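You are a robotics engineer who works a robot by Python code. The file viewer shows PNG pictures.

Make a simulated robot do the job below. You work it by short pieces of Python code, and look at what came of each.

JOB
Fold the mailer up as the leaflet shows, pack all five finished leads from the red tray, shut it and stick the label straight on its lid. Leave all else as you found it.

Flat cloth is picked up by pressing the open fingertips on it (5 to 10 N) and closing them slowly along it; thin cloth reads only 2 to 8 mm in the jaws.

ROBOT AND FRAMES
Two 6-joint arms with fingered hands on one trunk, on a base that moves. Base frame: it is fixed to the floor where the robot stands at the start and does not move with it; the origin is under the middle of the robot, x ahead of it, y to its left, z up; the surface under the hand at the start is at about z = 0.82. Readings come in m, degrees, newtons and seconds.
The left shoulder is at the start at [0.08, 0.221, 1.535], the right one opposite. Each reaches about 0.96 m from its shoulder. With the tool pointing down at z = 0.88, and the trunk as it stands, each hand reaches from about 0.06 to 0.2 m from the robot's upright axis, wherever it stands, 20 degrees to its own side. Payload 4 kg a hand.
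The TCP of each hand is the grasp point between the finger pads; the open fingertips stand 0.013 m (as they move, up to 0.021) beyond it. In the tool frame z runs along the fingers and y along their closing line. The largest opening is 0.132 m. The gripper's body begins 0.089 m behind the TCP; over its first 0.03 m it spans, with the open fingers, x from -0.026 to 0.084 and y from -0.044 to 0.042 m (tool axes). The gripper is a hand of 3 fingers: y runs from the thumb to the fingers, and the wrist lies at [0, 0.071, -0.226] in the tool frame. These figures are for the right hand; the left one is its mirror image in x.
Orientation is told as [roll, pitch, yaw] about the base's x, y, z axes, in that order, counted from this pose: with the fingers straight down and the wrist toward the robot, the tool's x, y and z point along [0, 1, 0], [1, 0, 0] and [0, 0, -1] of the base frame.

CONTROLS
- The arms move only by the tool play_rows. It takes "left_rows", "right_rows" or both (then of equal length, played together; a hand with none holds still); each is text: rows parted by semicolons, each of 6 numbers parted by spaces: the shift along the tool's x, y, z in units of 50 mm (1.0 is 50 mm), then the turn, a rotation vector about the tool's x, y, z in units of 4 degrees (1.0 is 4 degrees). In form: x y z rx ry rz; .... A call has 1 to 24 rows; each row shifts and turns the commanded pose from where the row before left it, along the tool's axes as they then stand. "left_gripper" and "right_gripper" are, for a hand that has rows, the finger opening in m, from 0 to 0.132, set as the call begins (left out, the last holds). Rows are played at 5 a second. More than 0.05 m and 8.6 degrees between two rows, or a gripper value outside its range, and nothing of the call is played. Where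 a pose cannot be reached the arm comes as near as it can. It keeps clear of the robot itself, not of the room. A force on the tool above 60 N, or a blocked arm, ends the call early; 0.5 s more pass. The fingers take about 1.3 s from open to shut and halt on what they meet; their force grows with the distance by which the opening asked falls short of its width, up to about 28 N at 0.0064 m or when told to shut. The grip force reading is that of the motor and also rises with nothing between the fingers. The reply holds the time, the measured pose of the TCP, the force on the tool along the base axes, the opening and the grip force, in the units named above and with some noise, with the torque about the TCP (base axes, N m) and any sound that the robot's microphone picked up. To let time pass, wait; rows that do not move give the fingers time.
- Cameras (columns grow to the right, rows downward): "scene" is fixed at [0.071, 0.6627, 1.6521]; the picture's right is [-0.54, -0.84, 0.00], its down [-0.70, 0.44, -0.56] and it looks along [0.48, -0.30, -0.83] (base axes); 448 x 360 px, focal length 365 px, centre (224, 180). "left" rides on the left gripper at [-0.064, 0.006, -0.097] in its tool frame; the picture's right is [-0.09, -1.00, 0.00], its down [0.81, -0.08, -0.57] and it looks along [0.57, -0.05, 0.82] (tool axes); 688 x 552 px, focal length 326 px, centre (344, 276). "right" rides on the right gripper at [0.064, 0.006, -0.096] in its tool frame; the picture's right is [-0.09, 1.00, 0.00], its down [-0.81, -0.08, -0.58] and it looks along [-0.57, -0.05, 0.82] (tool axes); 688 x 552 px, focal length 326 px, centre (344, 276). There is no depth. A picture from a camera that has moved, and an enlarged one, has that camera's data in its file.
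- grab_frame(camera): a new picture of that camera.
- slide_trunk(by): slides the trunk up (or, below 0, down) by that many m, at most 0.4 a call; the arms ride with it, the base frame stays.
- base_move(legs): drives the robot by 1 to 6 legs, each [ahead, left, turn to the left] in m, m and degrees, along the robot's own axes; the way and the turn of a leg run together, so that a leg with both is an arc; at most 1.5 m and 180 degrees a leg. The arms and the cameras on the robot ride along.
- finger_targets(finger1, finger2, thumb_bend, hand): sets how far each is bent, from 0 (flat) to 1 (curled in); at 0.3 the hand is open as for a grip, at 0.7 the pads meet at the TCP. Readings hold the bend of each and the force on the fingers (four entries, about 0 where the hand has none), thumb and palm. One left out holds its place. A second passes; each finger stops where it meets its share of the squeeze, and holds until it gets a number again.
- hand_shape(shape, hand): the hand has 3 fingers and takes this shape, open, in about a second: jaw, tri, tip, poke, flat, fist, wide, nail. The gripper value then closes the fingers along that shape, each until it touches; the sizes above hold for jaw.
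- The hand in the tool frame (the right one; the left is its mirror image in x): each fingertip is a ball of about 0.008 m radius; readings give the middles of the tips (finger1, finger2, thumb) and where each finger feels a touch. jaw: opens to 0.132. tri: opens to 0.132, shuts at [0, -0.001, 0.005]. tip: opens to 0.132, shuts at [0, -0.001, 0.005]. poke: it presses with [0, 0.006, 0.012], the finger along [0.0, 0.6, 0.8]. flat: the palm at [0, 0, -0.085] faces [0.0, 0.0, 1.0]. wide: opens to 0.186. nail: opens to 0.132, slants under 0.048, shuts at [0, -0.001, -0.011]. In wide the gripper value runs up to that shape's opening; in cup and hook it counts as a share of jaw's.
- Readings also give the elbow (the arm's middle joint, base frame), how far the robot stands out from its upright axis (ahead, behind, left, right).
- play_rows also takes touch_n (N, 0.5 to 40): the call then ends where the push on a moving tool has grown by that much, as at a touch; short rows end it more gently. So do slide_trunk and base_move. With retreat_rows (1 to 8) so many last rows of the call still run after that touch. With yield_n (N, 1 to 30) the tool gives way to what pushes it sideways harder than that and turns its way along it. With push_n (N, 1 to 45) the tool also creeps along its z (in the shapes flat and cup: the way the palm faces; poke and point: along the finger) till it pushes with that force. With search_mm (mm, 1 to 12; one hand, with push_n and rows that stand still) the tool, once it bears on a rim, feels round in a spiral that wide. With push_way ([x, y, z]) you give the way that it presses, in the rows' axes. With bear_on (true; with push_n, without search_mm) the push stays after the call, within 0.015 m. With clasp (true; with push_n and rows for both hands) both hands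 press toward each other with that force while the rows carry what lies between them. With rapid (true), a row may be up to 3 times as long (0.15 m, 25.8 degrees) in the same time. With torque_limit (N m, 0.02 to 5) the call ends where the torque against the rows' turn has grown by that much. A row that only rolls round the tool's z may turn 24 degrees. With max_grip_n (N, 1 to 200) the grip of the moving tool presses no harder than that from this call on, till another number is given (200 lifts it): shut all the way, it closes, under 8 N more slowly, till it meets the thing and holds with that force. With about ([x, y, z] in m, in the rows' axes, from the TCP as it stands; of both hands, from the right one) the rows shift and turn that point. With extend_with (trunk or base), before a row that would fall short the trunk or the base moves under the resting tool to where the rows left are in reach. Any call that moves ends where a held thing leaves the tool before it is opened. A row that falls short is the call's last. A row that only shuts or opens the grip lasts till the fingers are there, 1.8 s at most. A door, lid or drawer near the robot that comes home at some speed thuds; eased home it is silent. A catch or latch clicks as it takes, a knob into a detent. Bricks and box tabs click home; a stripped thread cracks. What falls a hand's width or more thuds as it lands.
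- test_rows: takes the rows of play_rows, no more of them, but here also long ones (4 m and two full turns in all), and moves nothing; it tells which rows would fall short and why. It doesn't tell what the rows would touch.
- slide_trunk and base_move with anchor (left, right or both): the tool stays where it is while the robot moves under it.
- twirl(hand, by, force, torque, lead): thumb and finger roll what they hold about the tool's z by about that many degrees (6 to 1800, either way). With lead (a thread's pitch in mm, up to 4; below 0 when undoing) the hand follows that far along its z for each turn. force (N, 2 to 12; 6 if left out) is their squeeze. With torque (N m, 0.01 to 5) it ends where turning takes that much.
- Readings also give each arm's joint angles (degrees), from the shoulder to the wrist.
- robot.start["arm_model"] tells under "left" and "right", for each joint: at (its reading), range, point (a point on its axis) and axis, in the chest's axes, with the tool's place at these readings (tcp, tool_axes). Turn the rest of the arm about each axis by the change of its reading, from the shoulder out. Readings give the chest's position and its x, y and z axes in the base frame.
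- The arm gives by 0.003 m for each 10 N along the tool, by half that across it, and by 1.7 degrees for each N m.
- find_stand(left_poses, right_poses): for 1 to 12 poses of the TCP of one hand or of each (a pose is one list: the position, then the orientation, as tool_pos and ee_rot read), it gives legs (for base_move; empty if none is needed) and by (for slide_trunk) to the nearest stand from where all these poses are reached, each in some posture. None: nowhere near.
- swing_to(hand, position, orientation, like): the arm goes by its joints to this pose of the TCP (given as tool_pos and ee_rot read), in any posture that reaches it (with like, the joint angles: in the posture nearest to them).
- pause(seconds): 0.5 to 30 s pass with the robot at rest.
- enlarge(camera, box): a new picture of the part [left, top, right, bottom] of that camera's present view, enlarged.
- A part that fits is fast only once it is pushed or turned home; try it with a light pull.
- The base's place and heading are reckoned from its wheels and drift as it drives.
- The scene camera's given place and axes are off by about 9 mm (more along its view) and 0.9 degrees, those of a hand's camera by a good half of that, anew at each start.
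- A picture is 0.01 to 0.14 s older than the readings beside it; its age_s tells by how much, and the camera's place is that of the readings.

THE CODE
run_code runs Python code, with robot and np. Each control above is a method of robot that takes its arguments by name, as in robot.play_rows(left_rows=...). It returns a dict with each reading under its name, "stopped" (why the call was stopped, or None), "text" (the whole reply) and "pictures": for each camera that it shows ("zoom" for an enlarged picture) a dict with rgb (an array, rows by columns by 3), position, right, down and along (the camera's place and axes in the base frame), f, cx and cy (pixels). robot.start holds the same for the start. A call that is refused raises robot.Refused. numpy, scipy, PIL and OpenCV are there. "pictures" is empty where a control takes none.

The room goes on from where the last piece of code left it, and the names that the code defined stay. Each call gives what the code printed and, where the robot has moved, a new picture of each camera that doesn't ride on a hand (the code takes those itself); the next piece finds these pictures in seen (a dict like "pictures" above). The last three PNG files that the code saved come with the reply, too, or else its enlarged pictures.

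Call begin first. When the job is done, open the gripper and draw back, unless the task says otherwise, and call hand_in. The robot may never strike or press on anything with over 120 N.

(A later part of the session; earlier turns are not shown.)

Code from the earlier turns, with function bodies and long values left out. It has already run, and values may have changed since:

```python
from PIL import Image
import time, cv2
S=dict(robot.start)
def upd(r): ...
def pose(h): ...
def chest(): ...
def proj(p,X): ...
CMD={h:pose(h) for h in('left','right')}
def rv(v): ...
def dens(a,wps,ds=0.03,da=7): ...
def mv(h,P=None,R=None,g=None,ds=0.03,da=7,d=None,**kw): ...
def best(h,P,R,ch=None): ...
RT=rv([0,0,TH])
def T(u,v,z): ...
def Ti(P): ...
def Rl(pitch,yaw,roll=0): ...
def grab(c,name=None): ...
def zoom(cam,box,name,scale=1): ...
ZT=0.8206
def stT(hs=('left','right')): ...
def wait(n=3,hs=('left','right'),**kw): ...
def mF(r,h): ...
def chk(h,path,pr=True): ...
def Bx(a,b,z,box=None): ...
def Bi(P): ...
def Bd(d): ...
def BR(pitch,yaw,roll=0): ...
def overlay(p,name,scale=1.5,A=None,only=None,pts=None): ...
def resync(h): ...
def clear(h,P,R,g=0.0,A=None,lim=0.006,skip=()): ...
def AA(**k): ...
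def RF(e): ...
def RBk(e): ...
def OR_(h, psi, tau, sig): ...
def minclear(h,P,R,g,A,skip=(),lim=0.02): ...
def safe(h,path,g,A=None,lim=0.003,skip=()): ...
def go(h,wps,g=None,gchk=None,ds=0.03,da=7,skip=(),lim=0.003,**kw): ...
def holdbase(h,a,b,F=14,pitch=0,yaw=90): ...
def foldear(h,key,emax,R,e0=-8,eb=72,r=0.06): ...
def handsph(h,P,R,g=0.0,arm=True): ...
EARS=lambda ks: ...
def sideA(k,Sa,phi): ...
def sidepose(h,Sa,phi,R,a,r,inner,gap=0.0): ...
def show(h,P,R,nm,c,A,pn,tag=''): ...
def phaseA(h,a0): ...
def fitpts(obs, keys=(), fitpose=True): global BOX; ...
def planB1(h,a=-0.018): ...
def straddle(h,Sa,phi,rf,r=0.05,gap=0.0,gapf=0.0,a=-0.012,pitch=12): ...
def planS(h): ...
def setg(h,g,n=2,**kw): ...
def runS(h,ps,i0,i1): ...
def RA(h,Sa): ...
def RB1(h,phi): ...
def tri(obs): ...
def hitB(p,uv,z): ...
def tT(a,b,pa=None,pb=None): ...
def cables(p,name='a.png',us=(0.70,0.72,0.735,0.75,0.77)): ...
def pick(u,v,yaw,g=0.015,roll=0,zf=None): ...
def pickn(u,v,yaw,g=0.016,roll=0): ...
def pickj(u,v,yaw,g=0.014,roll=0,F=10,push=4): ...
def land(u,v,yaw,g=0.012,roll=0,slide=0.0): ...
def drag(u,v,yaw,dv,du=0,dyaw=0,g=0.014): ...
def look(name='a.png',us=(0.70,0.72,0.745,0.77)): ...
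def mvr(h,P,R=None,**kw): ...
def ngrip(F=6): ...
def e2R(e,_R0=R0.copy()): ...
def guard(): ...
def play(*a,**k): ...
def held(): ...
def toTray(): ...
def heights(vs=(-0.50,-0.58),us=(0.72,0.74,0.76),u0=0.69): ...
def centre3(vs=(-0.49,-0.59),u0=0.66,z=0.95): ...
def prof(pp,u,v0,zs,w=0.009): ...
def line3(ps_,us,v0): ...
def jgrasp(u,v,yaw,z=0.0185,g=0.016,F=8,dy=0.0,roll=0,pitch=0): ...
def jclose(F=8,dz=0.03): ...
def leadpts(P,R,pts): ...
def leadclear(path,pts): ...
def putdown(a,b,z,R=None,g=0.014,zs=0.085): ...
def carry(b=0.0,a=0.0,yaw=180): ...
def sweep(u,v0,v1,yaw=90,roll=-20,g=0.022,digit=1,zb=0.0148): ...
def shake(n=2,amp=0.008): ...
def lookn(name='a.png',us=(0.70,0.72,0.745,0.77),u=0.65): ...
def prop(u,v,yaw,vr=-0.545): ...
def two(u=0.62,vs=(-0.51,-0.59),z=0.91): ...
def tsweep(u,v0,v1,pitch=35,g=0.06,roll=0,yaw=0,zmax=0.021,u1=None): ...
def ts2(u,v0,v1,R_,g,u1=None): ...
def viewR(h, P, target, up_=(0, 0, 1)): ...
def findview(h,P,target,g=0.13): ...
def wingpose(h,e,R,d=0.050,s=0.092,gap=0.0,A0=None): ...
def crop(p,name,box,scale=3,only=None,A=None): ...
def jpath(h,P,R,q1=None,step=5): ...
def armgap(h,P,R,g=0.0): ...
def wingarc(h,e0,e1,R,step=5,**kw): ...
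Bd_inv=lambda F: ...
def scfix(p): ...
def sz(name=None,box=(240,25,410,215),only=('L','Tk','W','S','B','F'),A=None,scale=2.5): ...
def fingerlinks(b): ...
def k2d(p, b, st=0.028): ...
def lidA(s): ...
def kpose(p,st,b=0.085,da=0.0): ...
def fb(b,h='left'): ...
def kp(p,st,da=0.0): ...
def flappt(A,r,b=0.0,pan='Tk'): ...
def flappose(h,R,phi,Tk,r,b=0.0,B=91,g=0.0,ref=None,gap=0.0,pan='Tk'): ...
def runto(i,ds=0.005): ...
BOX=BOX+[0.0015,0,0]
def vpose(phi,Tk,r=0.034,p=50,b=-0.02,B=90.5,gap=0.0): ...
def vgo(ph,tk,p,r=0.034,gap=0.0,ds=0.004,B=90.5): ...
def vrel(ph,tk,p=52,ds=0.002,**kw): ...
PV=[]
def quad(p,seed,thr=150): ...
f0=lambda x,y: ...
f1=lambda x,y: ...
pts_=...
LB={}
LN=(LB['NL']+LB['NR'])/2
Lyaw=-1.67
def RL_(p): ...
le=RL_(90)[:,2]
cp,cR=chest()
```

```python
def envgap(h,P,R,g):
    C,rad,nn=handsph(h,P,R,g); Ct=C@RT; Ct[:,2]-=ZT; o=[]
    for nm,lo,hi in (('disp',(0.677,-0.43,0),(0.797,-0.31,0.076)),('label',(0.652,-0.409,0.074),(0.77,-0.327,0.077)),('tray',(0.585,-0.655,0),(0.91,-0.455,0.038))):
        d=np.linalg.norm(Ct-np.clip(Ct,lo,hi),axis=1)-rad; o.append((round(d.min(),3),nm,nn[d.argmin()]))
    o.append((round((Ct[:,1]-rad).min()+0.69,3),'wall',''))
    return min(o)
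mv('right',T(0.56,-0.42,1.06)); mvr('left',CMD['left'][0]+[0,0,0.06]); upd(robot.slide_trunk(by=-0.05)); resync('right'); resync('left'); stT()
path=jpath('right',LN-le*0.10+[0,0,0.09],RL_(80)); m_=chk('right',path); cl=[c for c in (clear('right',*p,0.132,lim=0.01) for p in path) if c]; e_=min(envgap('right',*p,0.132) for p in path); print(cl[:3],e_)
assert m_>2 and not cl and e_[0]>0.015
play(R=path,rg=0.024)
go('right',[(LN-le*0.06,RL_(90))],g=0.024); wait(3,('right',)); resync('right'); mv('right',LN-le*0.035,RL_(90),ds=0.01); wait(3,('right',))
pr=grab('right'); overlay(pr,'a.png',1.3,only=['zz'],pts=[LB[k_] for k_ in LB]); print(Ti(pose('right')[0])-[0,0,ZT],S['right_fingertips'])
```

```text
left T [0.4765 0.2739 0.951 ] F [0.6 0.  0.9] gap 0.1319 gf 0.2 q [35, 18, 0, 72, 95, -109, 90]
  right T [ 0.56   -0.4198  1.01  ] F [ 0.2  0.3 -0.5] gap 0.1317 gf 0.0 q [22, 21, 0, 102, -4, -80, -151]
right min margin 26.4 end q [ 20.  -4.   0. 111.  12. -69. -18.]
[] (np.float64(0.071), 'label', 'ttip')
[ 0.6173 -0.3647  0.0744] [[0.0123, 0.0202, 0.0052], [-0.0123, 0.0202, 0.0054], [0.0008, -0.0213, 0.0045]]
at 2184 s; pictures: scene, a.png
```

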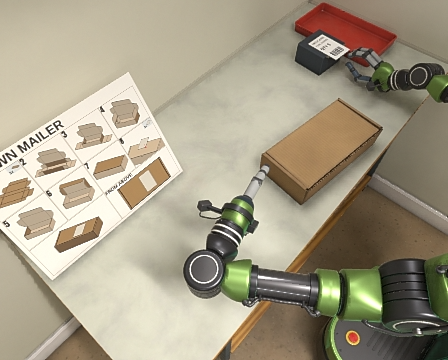

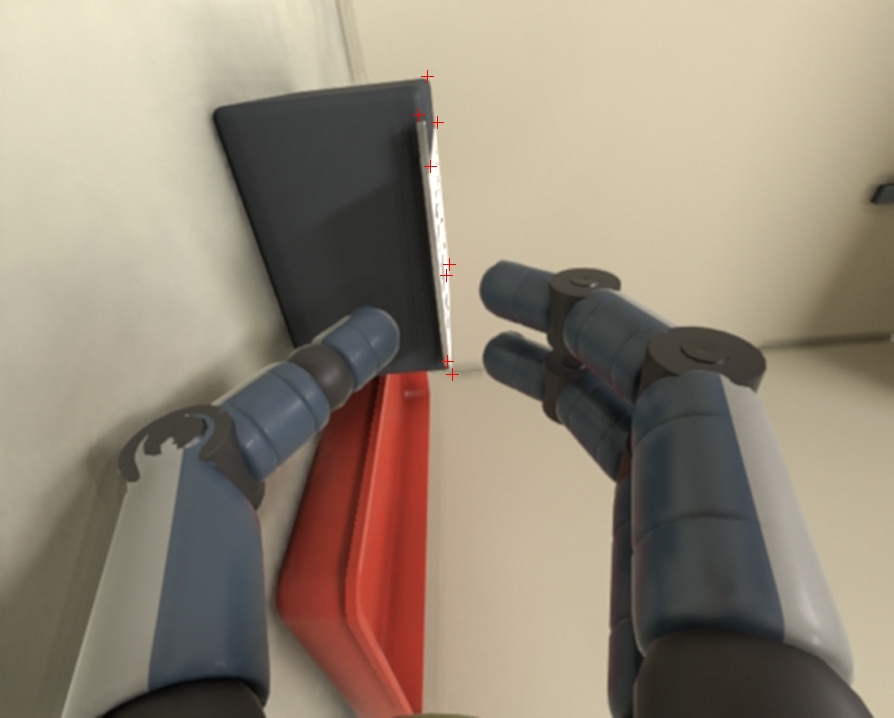

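```python
PG=LN+le*0.0065+[0,0,-0.001]
e_=CMD['right'][0]-pose('right')[0]; print(np.round(e_,4))
r=mv('right',PG,RL_(90),ds=0.003,touch_n=2.5); r=wait(3,('right',)); print(Ti(pose('right')[0])-[0,0,ZT],Ti(PG)-[0,0,ZT],r.get('right_touch'))
pr=grab('right'); overlay(pr,'a.png',1.3,only=['zz'],pts=[LB[k_] for k_ in LB]); zoom('scene',[290,20,400,110],'b.png',2)
```

```text
[ 0.0012 -0.0006  0.0008]
[ 0.6592 -0.3655  0.0743] [ 0.6599 -0.3668  0.0742] None
at 2188 s; pictures: scene, a.png, b.png
```

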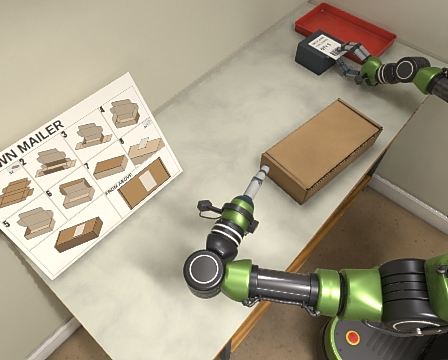

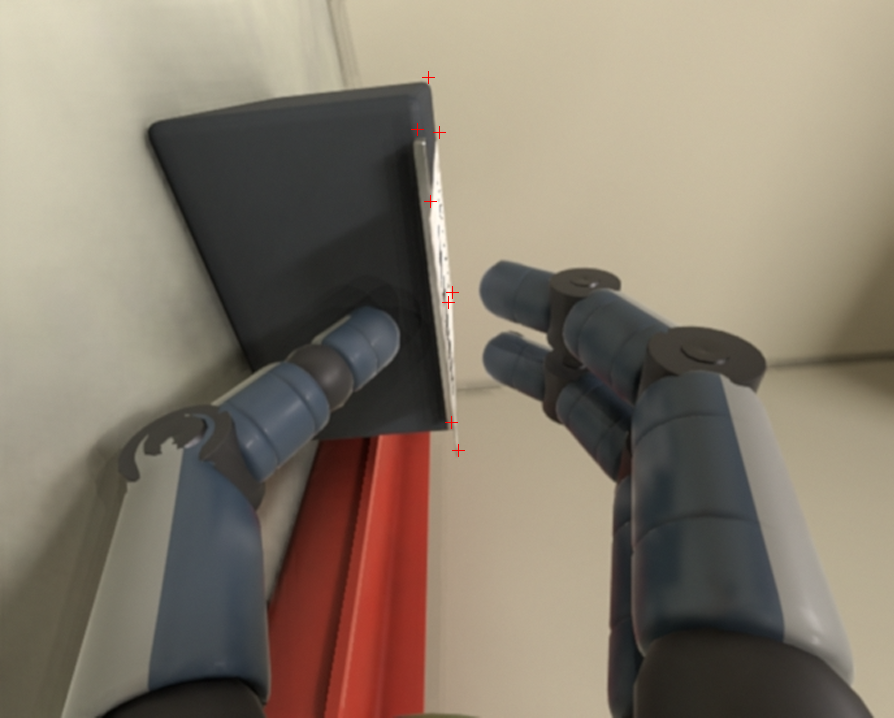

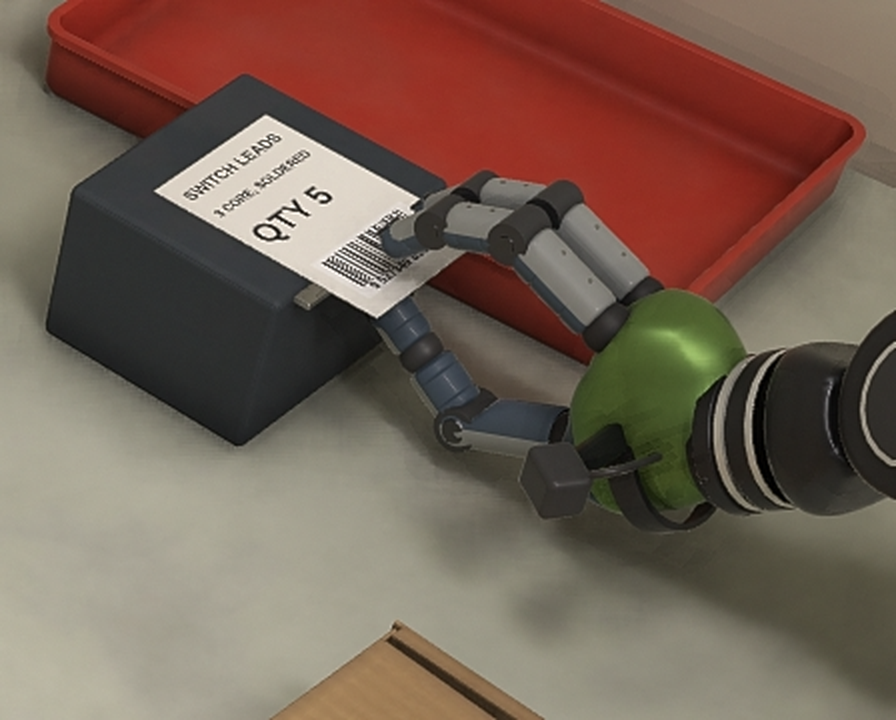

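```python
r=setg('right',0.0,9,max_grip_n=8); print(S['right_finger_gap'],S['right_finger forces'],r.get('right_touch'),S['right_fingertips'],np.round(Ti(np.array(S['right_ft_force'])),1))
grab('right','a.png')
for k_ in range(3):
    r=mv('right',d=-le*0.004+[0,0,0.0005],ds=0.001,touch_n=6); r=wait(2,('right',)); print(np.round(Ti(mF(r,'right')),1),S['right_finger forces'],r.get('right_touch'))
grab('right','c.png'); zoom('scene',[290,20,400,110],'b.png',2)
```

```text
0.0005 [3.8, 4.6, 0.0, 0.0, 5.8, 0.0] [[0.0125, 0.001, 0.0055], [-0.012, -0.0001, 0.0057], [-0.0003, 0.0009, 0.0042]] [[0.0124, 0.007, 0.0051], [-0.0114, 0.0066, 0.0067], [-0.0001, -0.0056, 0.0052]] [ 1.  -0.2  2.3]
[ 6.1 -2.5  1.2] [3.1, 3.4, 0.0, 0.0, 5.1, 0.1] [[0.012, 0.0013, 0.0054], [-0.0132, 0.0009, 0.0059], [-0.0005, 0.0013, 0.004]]
[-1.   0.1  0.3] [3.5, 3.8, 0.1, 0.0, 7.5, 0.1] [[0.0113, 0.001, 0.0047], [-0.0116, 0.0013, 0.0053], [0.0007, 0.0002, 0.0041]]
[ 0.  -0.2  0. ] [3.6, 3.9, 0.0, 0.0, 7.2, 0.0] [[0.0124, 0.0008, 0.0054], [-0.0123, 0.001, 0.0062], [-0.0003, 0.0002, 0.0034]]
at 2196 s; pictures: scene, a.png, c.png, b.png
```

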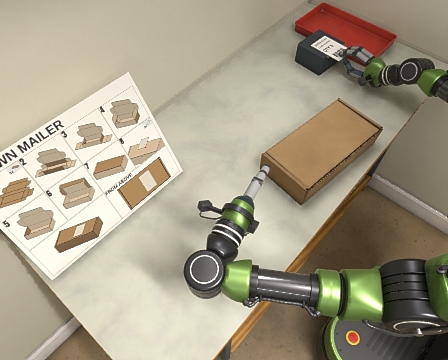

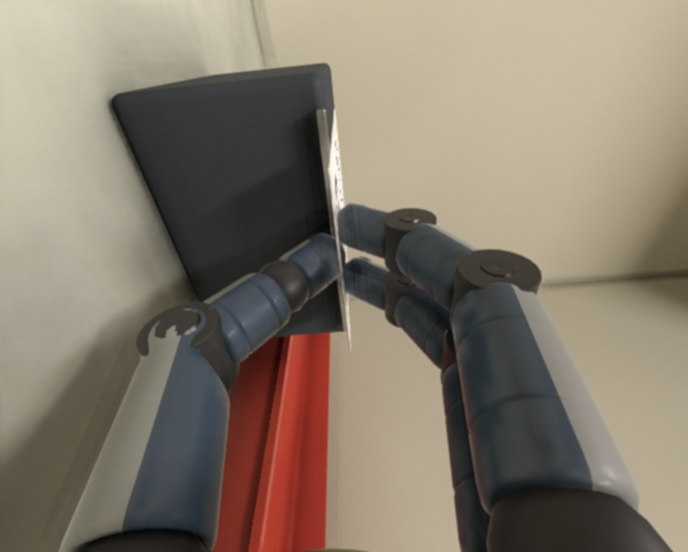

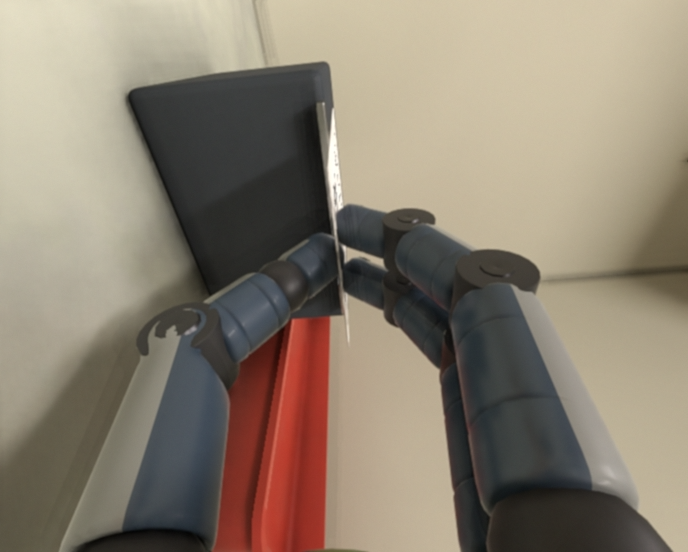

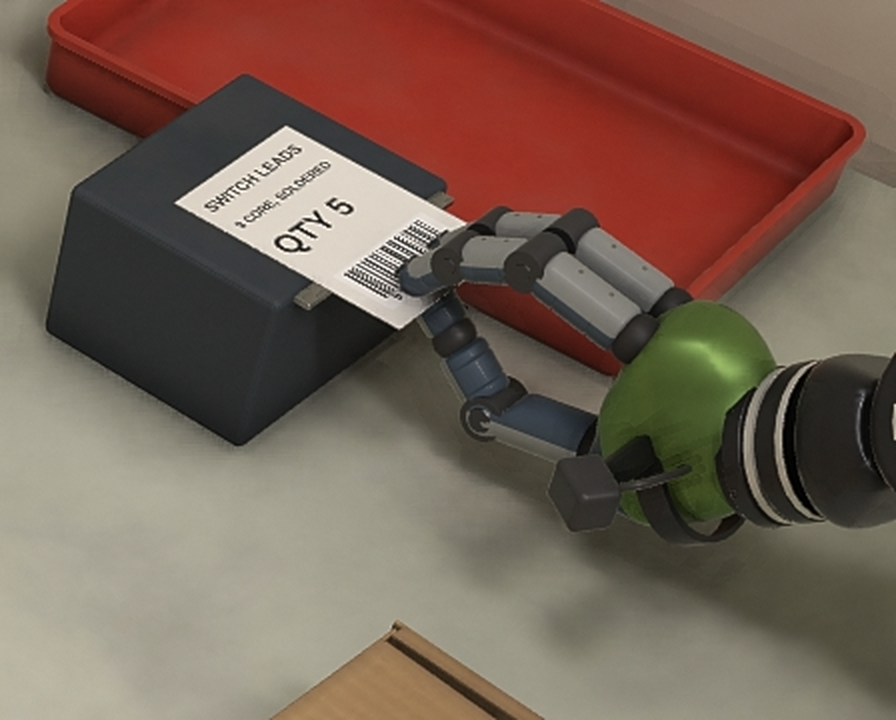

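```python
r=mv('right',d=-le*0.015+[0,0,0.015],ds=0.003); r=wait(3,('right',)); print(S['right_finger forces'],r.get('right_touch'))
grab('right','a.png')
r=mv('right',d=-le*0.06+[0,0,0.04],ds=0.006); r=wait(5,('right',)); print(S['right_finger forces'],r.get('right_touch'))
pr=grab('right','c.png'); pz=scfix(zoom('scene',[290,10,420,120],'b.png',2))
```

```text
[3.6, 3.7, 0.0, 0.0, 7.2, 0.0] [[0.0126, 0.0011, 0.0048], [-0.0112, 0.0012, 0.0054], [0.0003, -0.0003, 0.0036]]
[3.5, 3.5, 0.0, 0.0, 7.2, 0.0] [[0.0125, 0.0004, 0.0056], [-0.0121, 0.0005, 0.0054], [-0.0006, 0.0007, 0.0035]]
at 2203 s; pictures: scene, a.png, c.png, b.png
```

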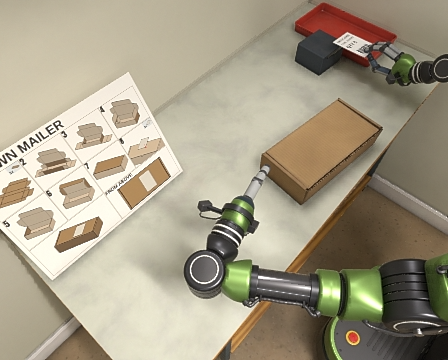

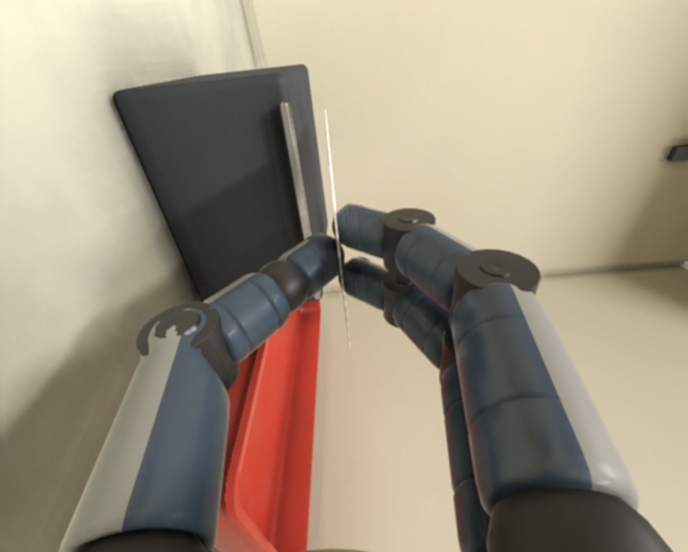

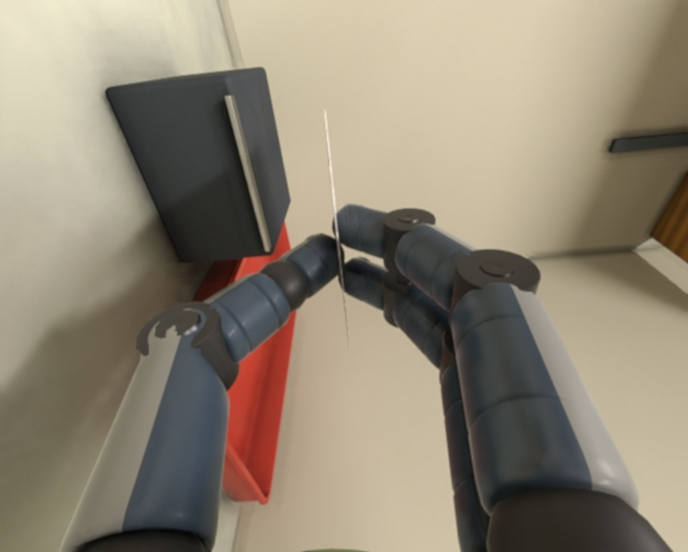

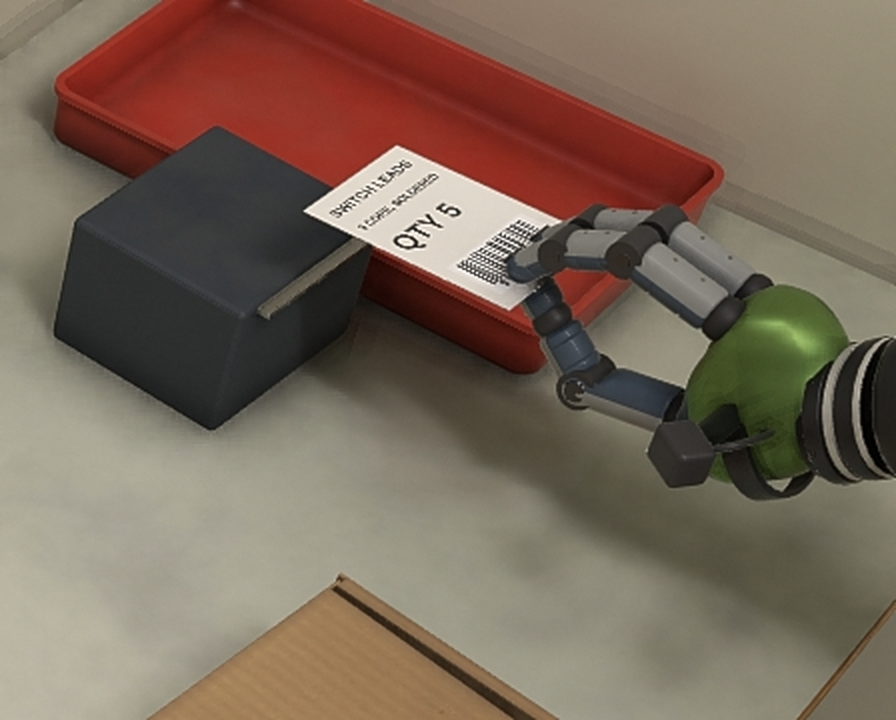

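```python
pa_=zoom('scene',[105,148,185,212],'a.png',2.5)
pb_=zoom('scene',[45,205,115,261],'b.png',2.5)
pc_=zoom('scene',[115,120,175,168],'c.png',2.5)
```

```text
at 2203 s; pictures: a.png, b.png, c.png
```

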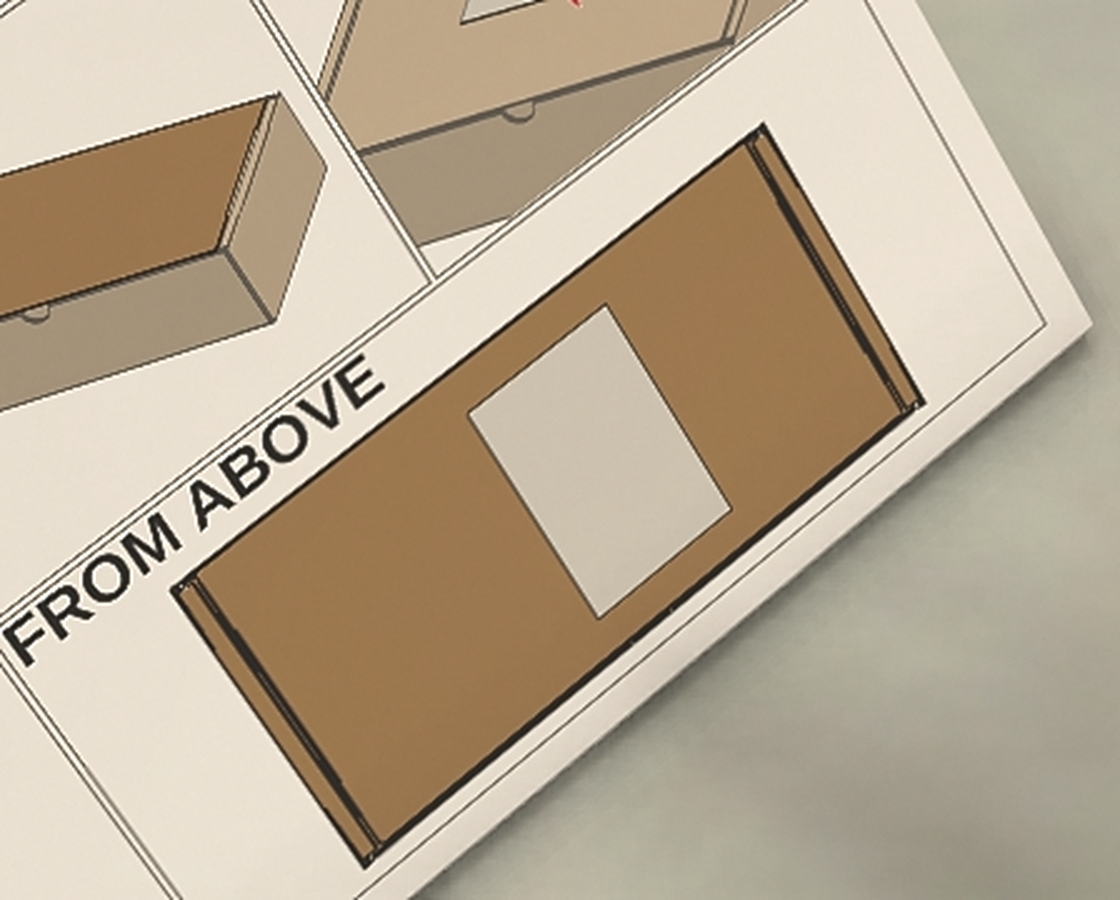

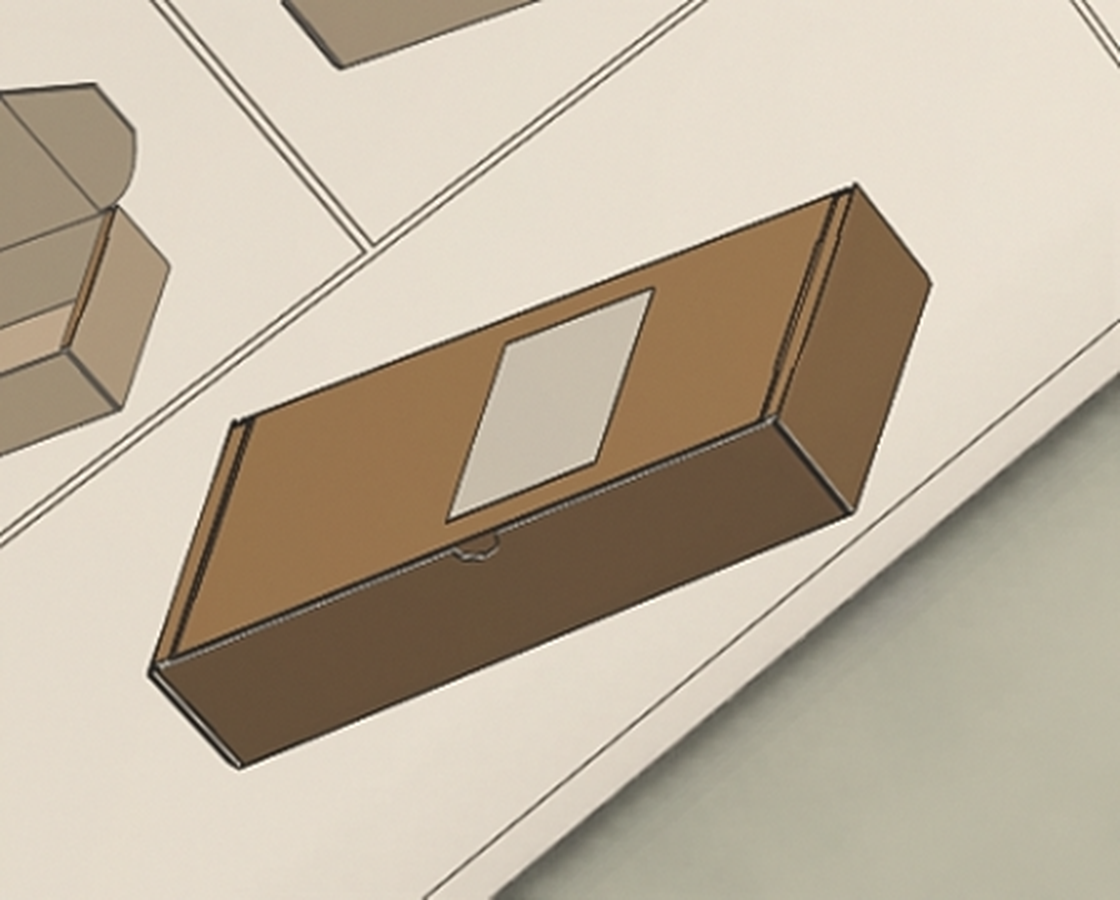

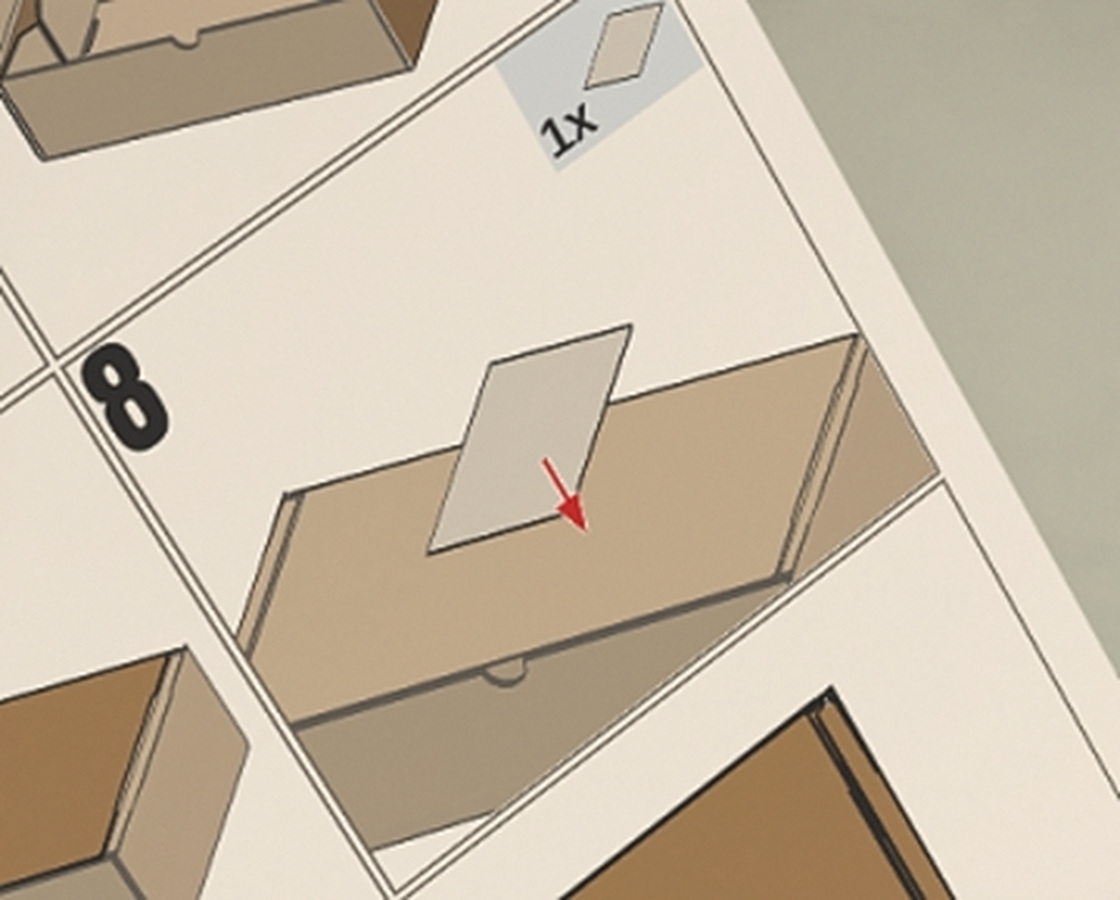

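```python
src_=np.array([(171,591),(765,123),(924,403),(366,868)],np.float32); dst_=np.array([(0.078,0.1585),(0.078,-0.1585),(-0.078,-0.1585),(-0.078,0.1585)],np.float32)
Hh=cv2.getPerspectiveTransform(src_,dst_); q_=cv2.perspectiveTransform(np.array([[(468,414),(606,304),(732,509),(599,619)]],np.float32),Hh)[0]; print(q_.round(4),q_.mean(0))
v_=findview('left',Bx(0.0,0.10,0.30),Bx(0.0,-0.02,0.075))
print(Bi(v_[0])); go('left',[v_],g=0.132); wait(4); pl=grab('left','a.png'); overlay(pl,'b.png',1.5,only=['L','S','F'])
```

```text
[[ 0.0576  0.0179]
 [ 0.0577 -0.0571]
 [-0.0572 -0.0577]
 [-0.0572  0.0179]] [ 0.0002 -0.0197]
left view 12.8 45
[0.0058 0.0434 0.1995]
at 2207 s; pictures: scene, a.png, b.png
```

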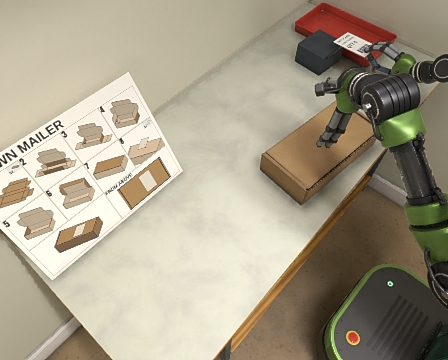

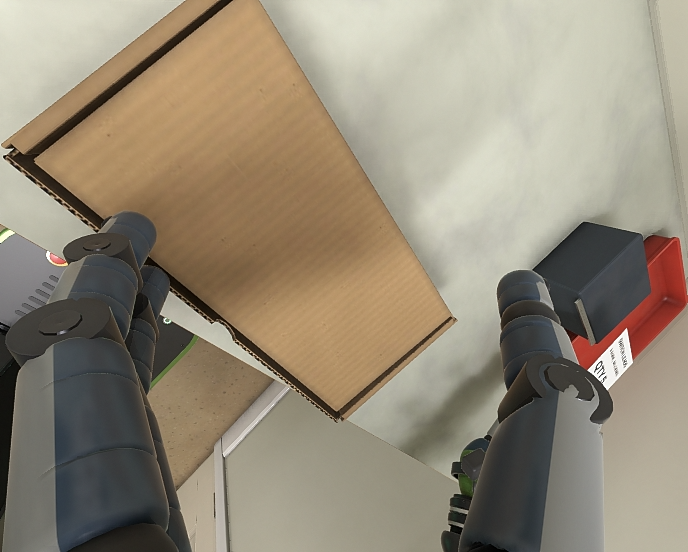

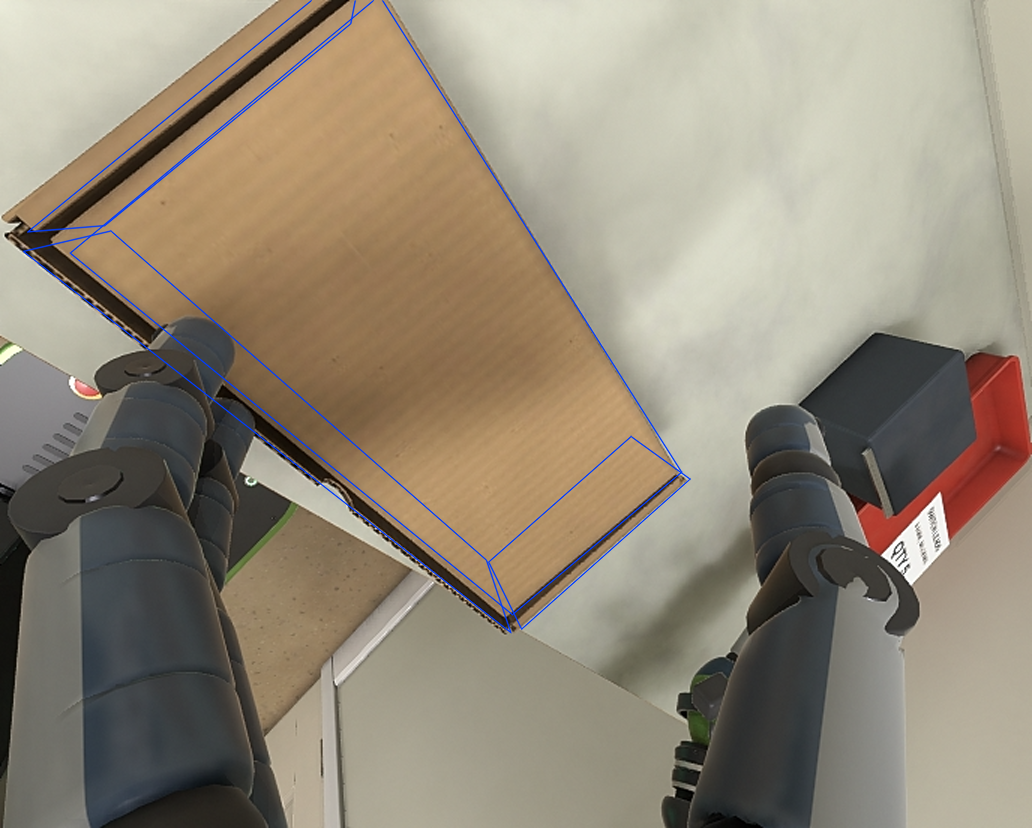

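```python
for nm,px,z_ in (('LF outer',(2,146),0.0765),('RB outer',(457,320),0.0765),('RF outer',(343,419),0.0765),('lid FL',(34,160),0.072),('notch',(224,326),0.07)): print(nm,hitB(pl,px,z_))
go('left',[(Bx(0.05,-0.02,0.22),BR(12,90))],g=0.132); wait(4); pl2=grab('left','a.png'); overlay(pl2,'b.png',1.5,only=['L','S','F'])
```

```text
LF outer [-0.0775  0.1633  0.0765]
RB outer [ 0.0727 -0.1521  0.0765]
RF outer [-0.0783 -0.1494  0.0765]
lid FL [-0.0742  0.1521  0.072 ]
notch [-0.0816  0.0065  0.07  ]
at 2211 s; pictures: scene, a.png, b.png
```

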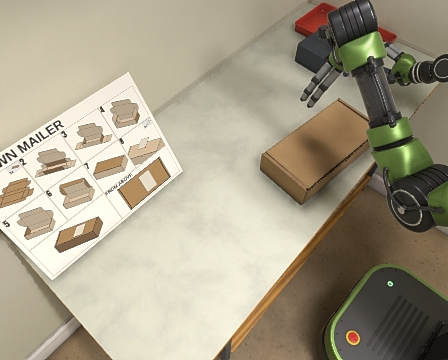

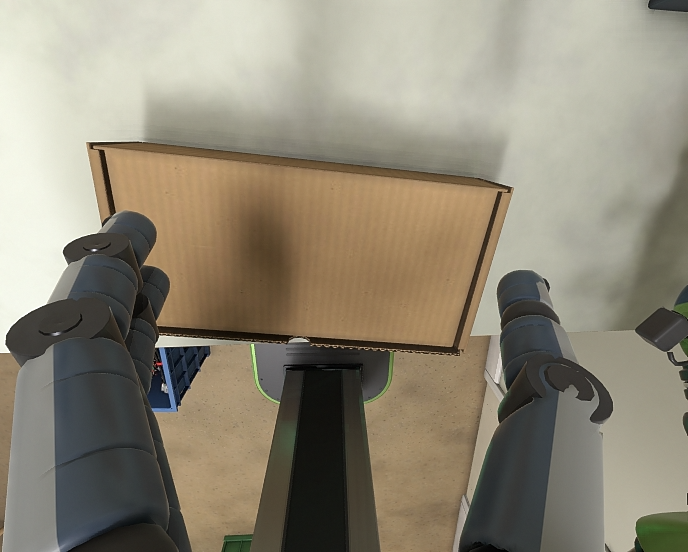

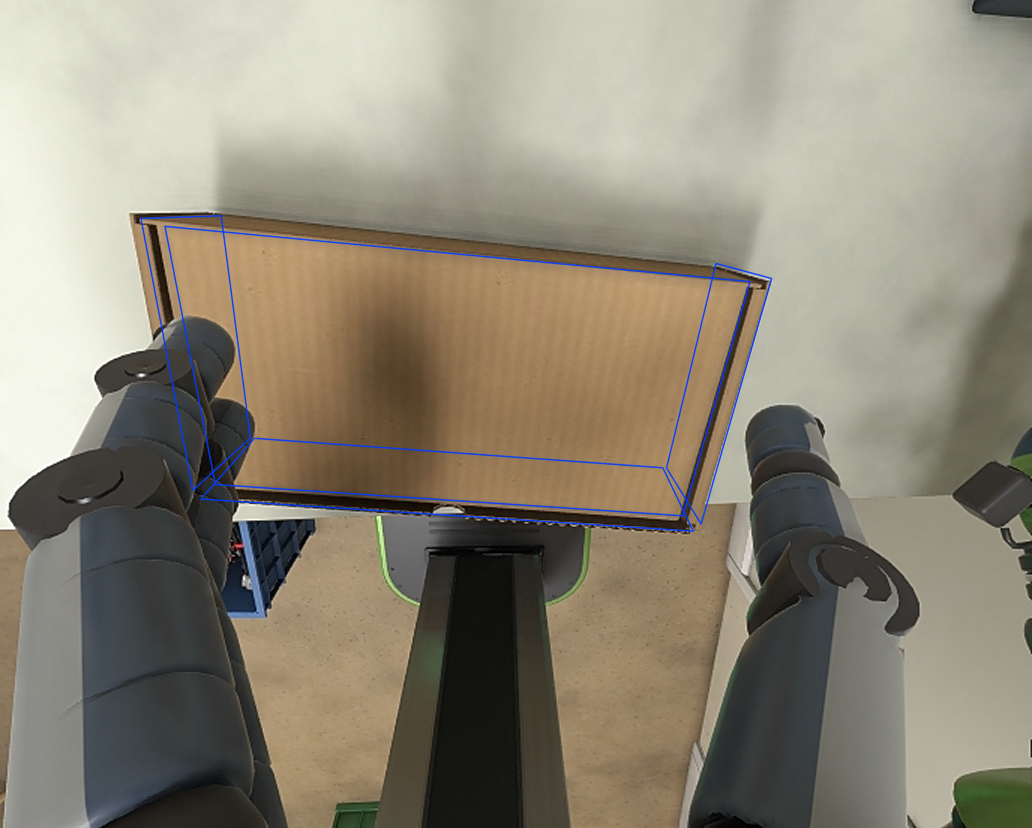

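```python
c_=[hitB(pl2,px,0.0765) for px in ((86,142),(513,187),(464,351))]; print(c_)
LBo,RBo,RFo=c_
dth=np.degrees(np.arctan2(RBo[0]-LBo[0],LBo[1]-RBo[1])); cb_=(LBo[1]+RBo[1])/2; ca_=(LBo[0]+RBo[0])/2-0.077; print(dth,ca_,cb_)
X=Ti(Bx(ca_,(cb_+0.006)/2,0)); BOX=np.array([X[0],X[1],BOX[2]+dth]); print(BOX)
# label corners in the right tool frame (near-left, near-right, far-right, far-left)
def labT(dx=-0.0013,dz=-0.006,droop=3.0,yaw=0.0):
    o=[]
    for x_,l_ in ((0.0385,0),(-0.0385,0),(-0.0385,0.1145),(0.0385,0.1145)):
        v=np.array([x_+dx,0,dz+l_-0.0045]); v=rv([droop,0,0])@rv([0,yaw,0])@v; o.append(v+[0,0.0005,0.0045])
    return np.array(o)
LT=labT(); print(LT.round(4))
def labpose(p,h,a=0.0565,b=-0.0197,dyaw=0.0):
    R=rv([0,0,dyaw])@BR(p,0); return Bx(a,b,0.0755+h)-R@((LT[2]+LT[3])/2),R
P_,R_=labpose(70,0.0); print(Bi(P_),clear('right',P_,R_,0.0,lim=0.015),armgap('right',P_,R_),best('right',P_,R_))
P2,R2=labpose(70,0.015)
wps=[(T(0.50,-0.33,ZT+0.17),RL_(80)),(Bx(-0.045,-0.15,0.165),BR(75,0)),(P2+[0,0,0.015],R2),(P2,R2)]
path=dens(CMD['right'],wps,0.015,3); print(chk('right',path),min(armgap('right',*p) for p in path),min(min(Bi(p[0]+p[1]@c)[2] for c in LT) for p in path))
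```

```text
[array([0.0787, 0.1607, 0.0765]), array([ 0.0756, -0.1551,  0.0765]), array([-0.077 , -0.1531,  0.0765])]
-0.5624167565998015 0.00014999999999999736 0.002800000000000011
[ 0.4853 -0.0227 -4.4276]
[[ 0.0372  0.001  -0.006 ]
 [-0.0398  0.001  -0.006 ]
 [-0.0398 -0.0049  0.1084]
 [ 0.0372 -0.0049  0.1084]]
[-0.0436 -0.0184  0.1172] [(8, 'F', 'tprox'), (10, 'F', 'ttip')] (np.float64(0.027), 'flange', 'arm') (array([-41.3871,  -8.0071,   0.    , 112.5732, -21.5798, -83.6372,  45.362 ]), np.float64(31.3628472434645))
right min margin 17.9 end q [-41.  -8.   0. 115. -21. -86.  44.]
17.91969416688613 (np.float64(0.017), 'flange', 'arm') 0.09050000000000002
at 2211 s; pictures: none, as the robot has not moved
```

```python
go('left',[(Bx(0.05,0.045,0.215),BR(10,84,-6))],g=0.132)
path=dens(CMD['right'],wps,0.015,3); g_=min(armgap('right',*p) for p in path); print(g_)
assert g_[0]>0.03
r=play(R=path); print(r['stopped']); r=wait(5); print(S['right_finger forces'],r.get('right_touch'),Bi(pose('right')[0]),Bi(P2))
pl=grab('left'); P_,R_=pose('right'); overlay(pl,'a.png',1.5,only=['L'],pts=[P_+R_@c for c in LT]); pr=grab('right'); overlay(pr,'b.png',1.2,only=['L'],pts=[P_+R_@c for c in LT])
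```

```text
(np.float64(0.068), 'flange', 'arm')
None
[3.7, 3.6, 0.0, 0.1, 7.4, 0.1] [[0.0108, 0.0006, 0.004], [-0.0123, 0.0014, 0.0038], [0.0002, 0.0002, 0.0038]] [-0.0436 -0.0159  0.1317] [-0.0436 -0.0184  0.1322]
at 2220 s; pictures: scene, a.png, b.png
```

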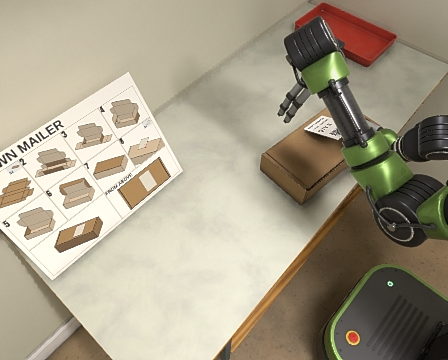

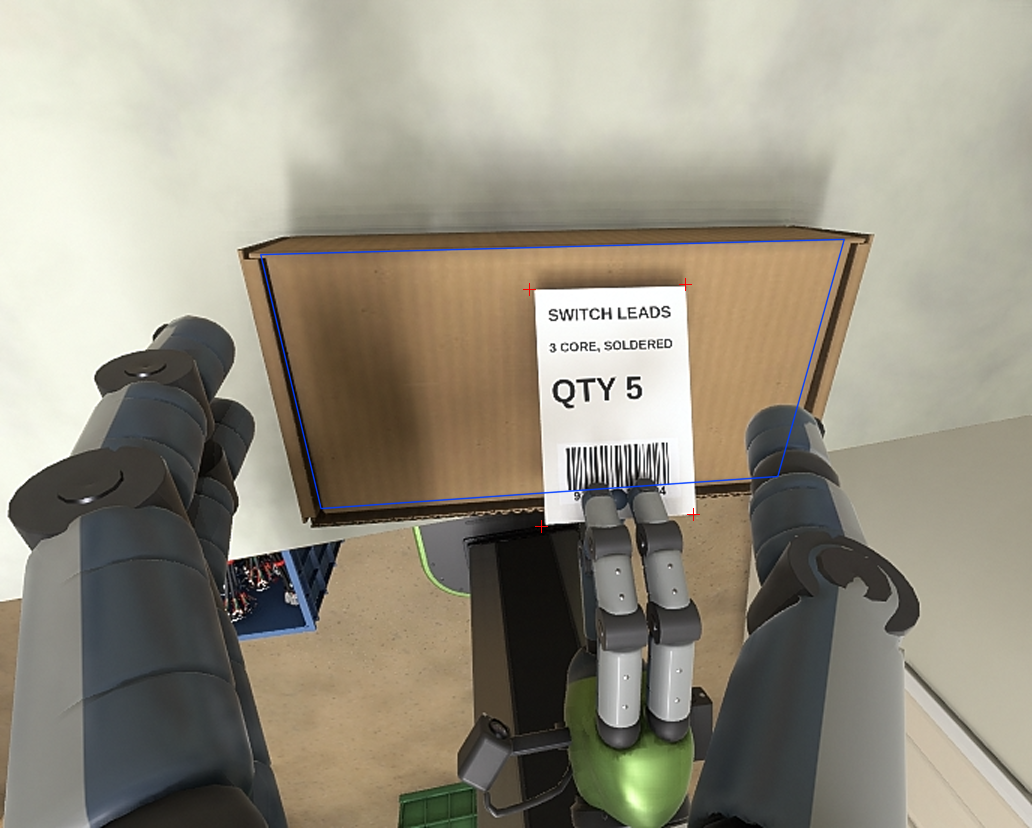

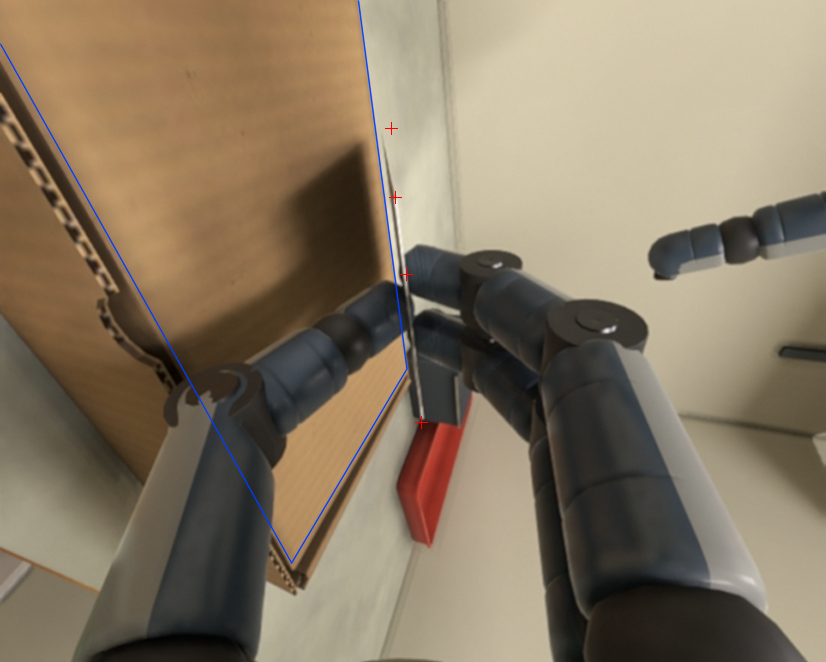

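```python
def labquad(p,seed):
    im=np.asarray(p['rgb']).astype(np.float32); m=(im[...,2]>0.5*(im[seed[1],seed[0],2]+95)).astype(np.uint8); n,lab=cv2.connectedComponents(m); c=(lab==lab[seed[1],seed[0]]).astype(np.uint8)
    return c
k=1/1.5
cs=[hitB(pl,(x*k,y*k),0.0765) for x,y in ((238,250),(874,234),(303,523))]; print(cs)
fs=[hitB(pl,(x*k,y*k),0.086) for x,y in ((535,290),(686.5,285.5))]; ns=[hitB(pl,(x*k,y*k),0.133) for x,y in ((545,524),(695,514))]; print(fs,ns)
print('box yaw',np.degrees(np.arctan2(cs[1][0]-cs[0][0],cs[0][1]-cs[1][1])),np.degrees(np.arctan2(cs[0][1]-cs[2][1],cs[0][0]-cs[2][0])),'label far-edge yaw',np.degrees(np.arctan2(fs[1][0]-fs[0][0],fs[0][1]-fs[1][1])),'axis',np.degrees(np.arctan2(fs[0][1]+fs[1][1]-ns[0][1]-ns[1][1],fs[0][0]+fs[1][0]-ns[0][0]-ns[1][0])))
print('centre b',(fs[0][1]+fs[1][1]+ns[0][1]+ns[1][1])/4-(cs[0][1]+cs[1][1])/2,'far a',(fs[0][0]+fs[1][0])/2-((cs[0][0]+cs[1][0])/2-0.077))
```

```text
[array([0.0765, 0.1551, 0.0765]), array([ 0.0765, -0.1605,  0.0765]), array([-0.0789,  0.1558,  0.0765])]
[array([0.0555, 0.0179, 0.086 ]), array([ 0.0552, -0.0586,  0.086 ])] [array([-0.0489,  0.0192,  0.133 ]), array([-0.0497, -0.0573,  0.133 ])]
box yaw 0.0 -0.25808735133618943 label far-edge yaw -0.22468817962450355 axis -0.7117122060356935
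centre b -0.01699999999999999 far a 0.05585
at 2220 s; pictures: none, as the robot has not moved
```

```python
P_,R_=CMD['right']; far=P_+R_@((LT[2]+LT[3])/2); Rn=rv([0,0,0.35])@R_; Pn=far+Bd([0.0005,-0.0027,0])-Rn@((LT[2]+LT[3])/2)
mv('right',Pn+[0,0,-0.007],Rn,ds=0.002); r=wait(3); print(Bi(pose('right')[0]),S['right_finger forces'])
zoom('right',[260,70,400,290],'b.png',1.2); zoom('left',[320,150,500,370],'a.png',1.2)
mv('right',Pn+[0,0,-0.011],Rn,ds=0.001); r=wait(3); print(Bi(pose('right')[0]),S['right_finger forces'],mF(r,'right'))
zoom('right',[260,70,400,290],'c.png',1.2)
```

```text
[-0.0431 -0.0202  0.1243] [3.8, 3.6, 0.0, 0.0, 7.3, 0.0]
[-0.0433 -0.0208  0.1195] [3.8, 3.5, 0.0, 0.0, 7.5, 0.0] [ 0.16 -0.   -0.03]
at 2224 s; pictures: scene, b.png, a.png, c.png
```

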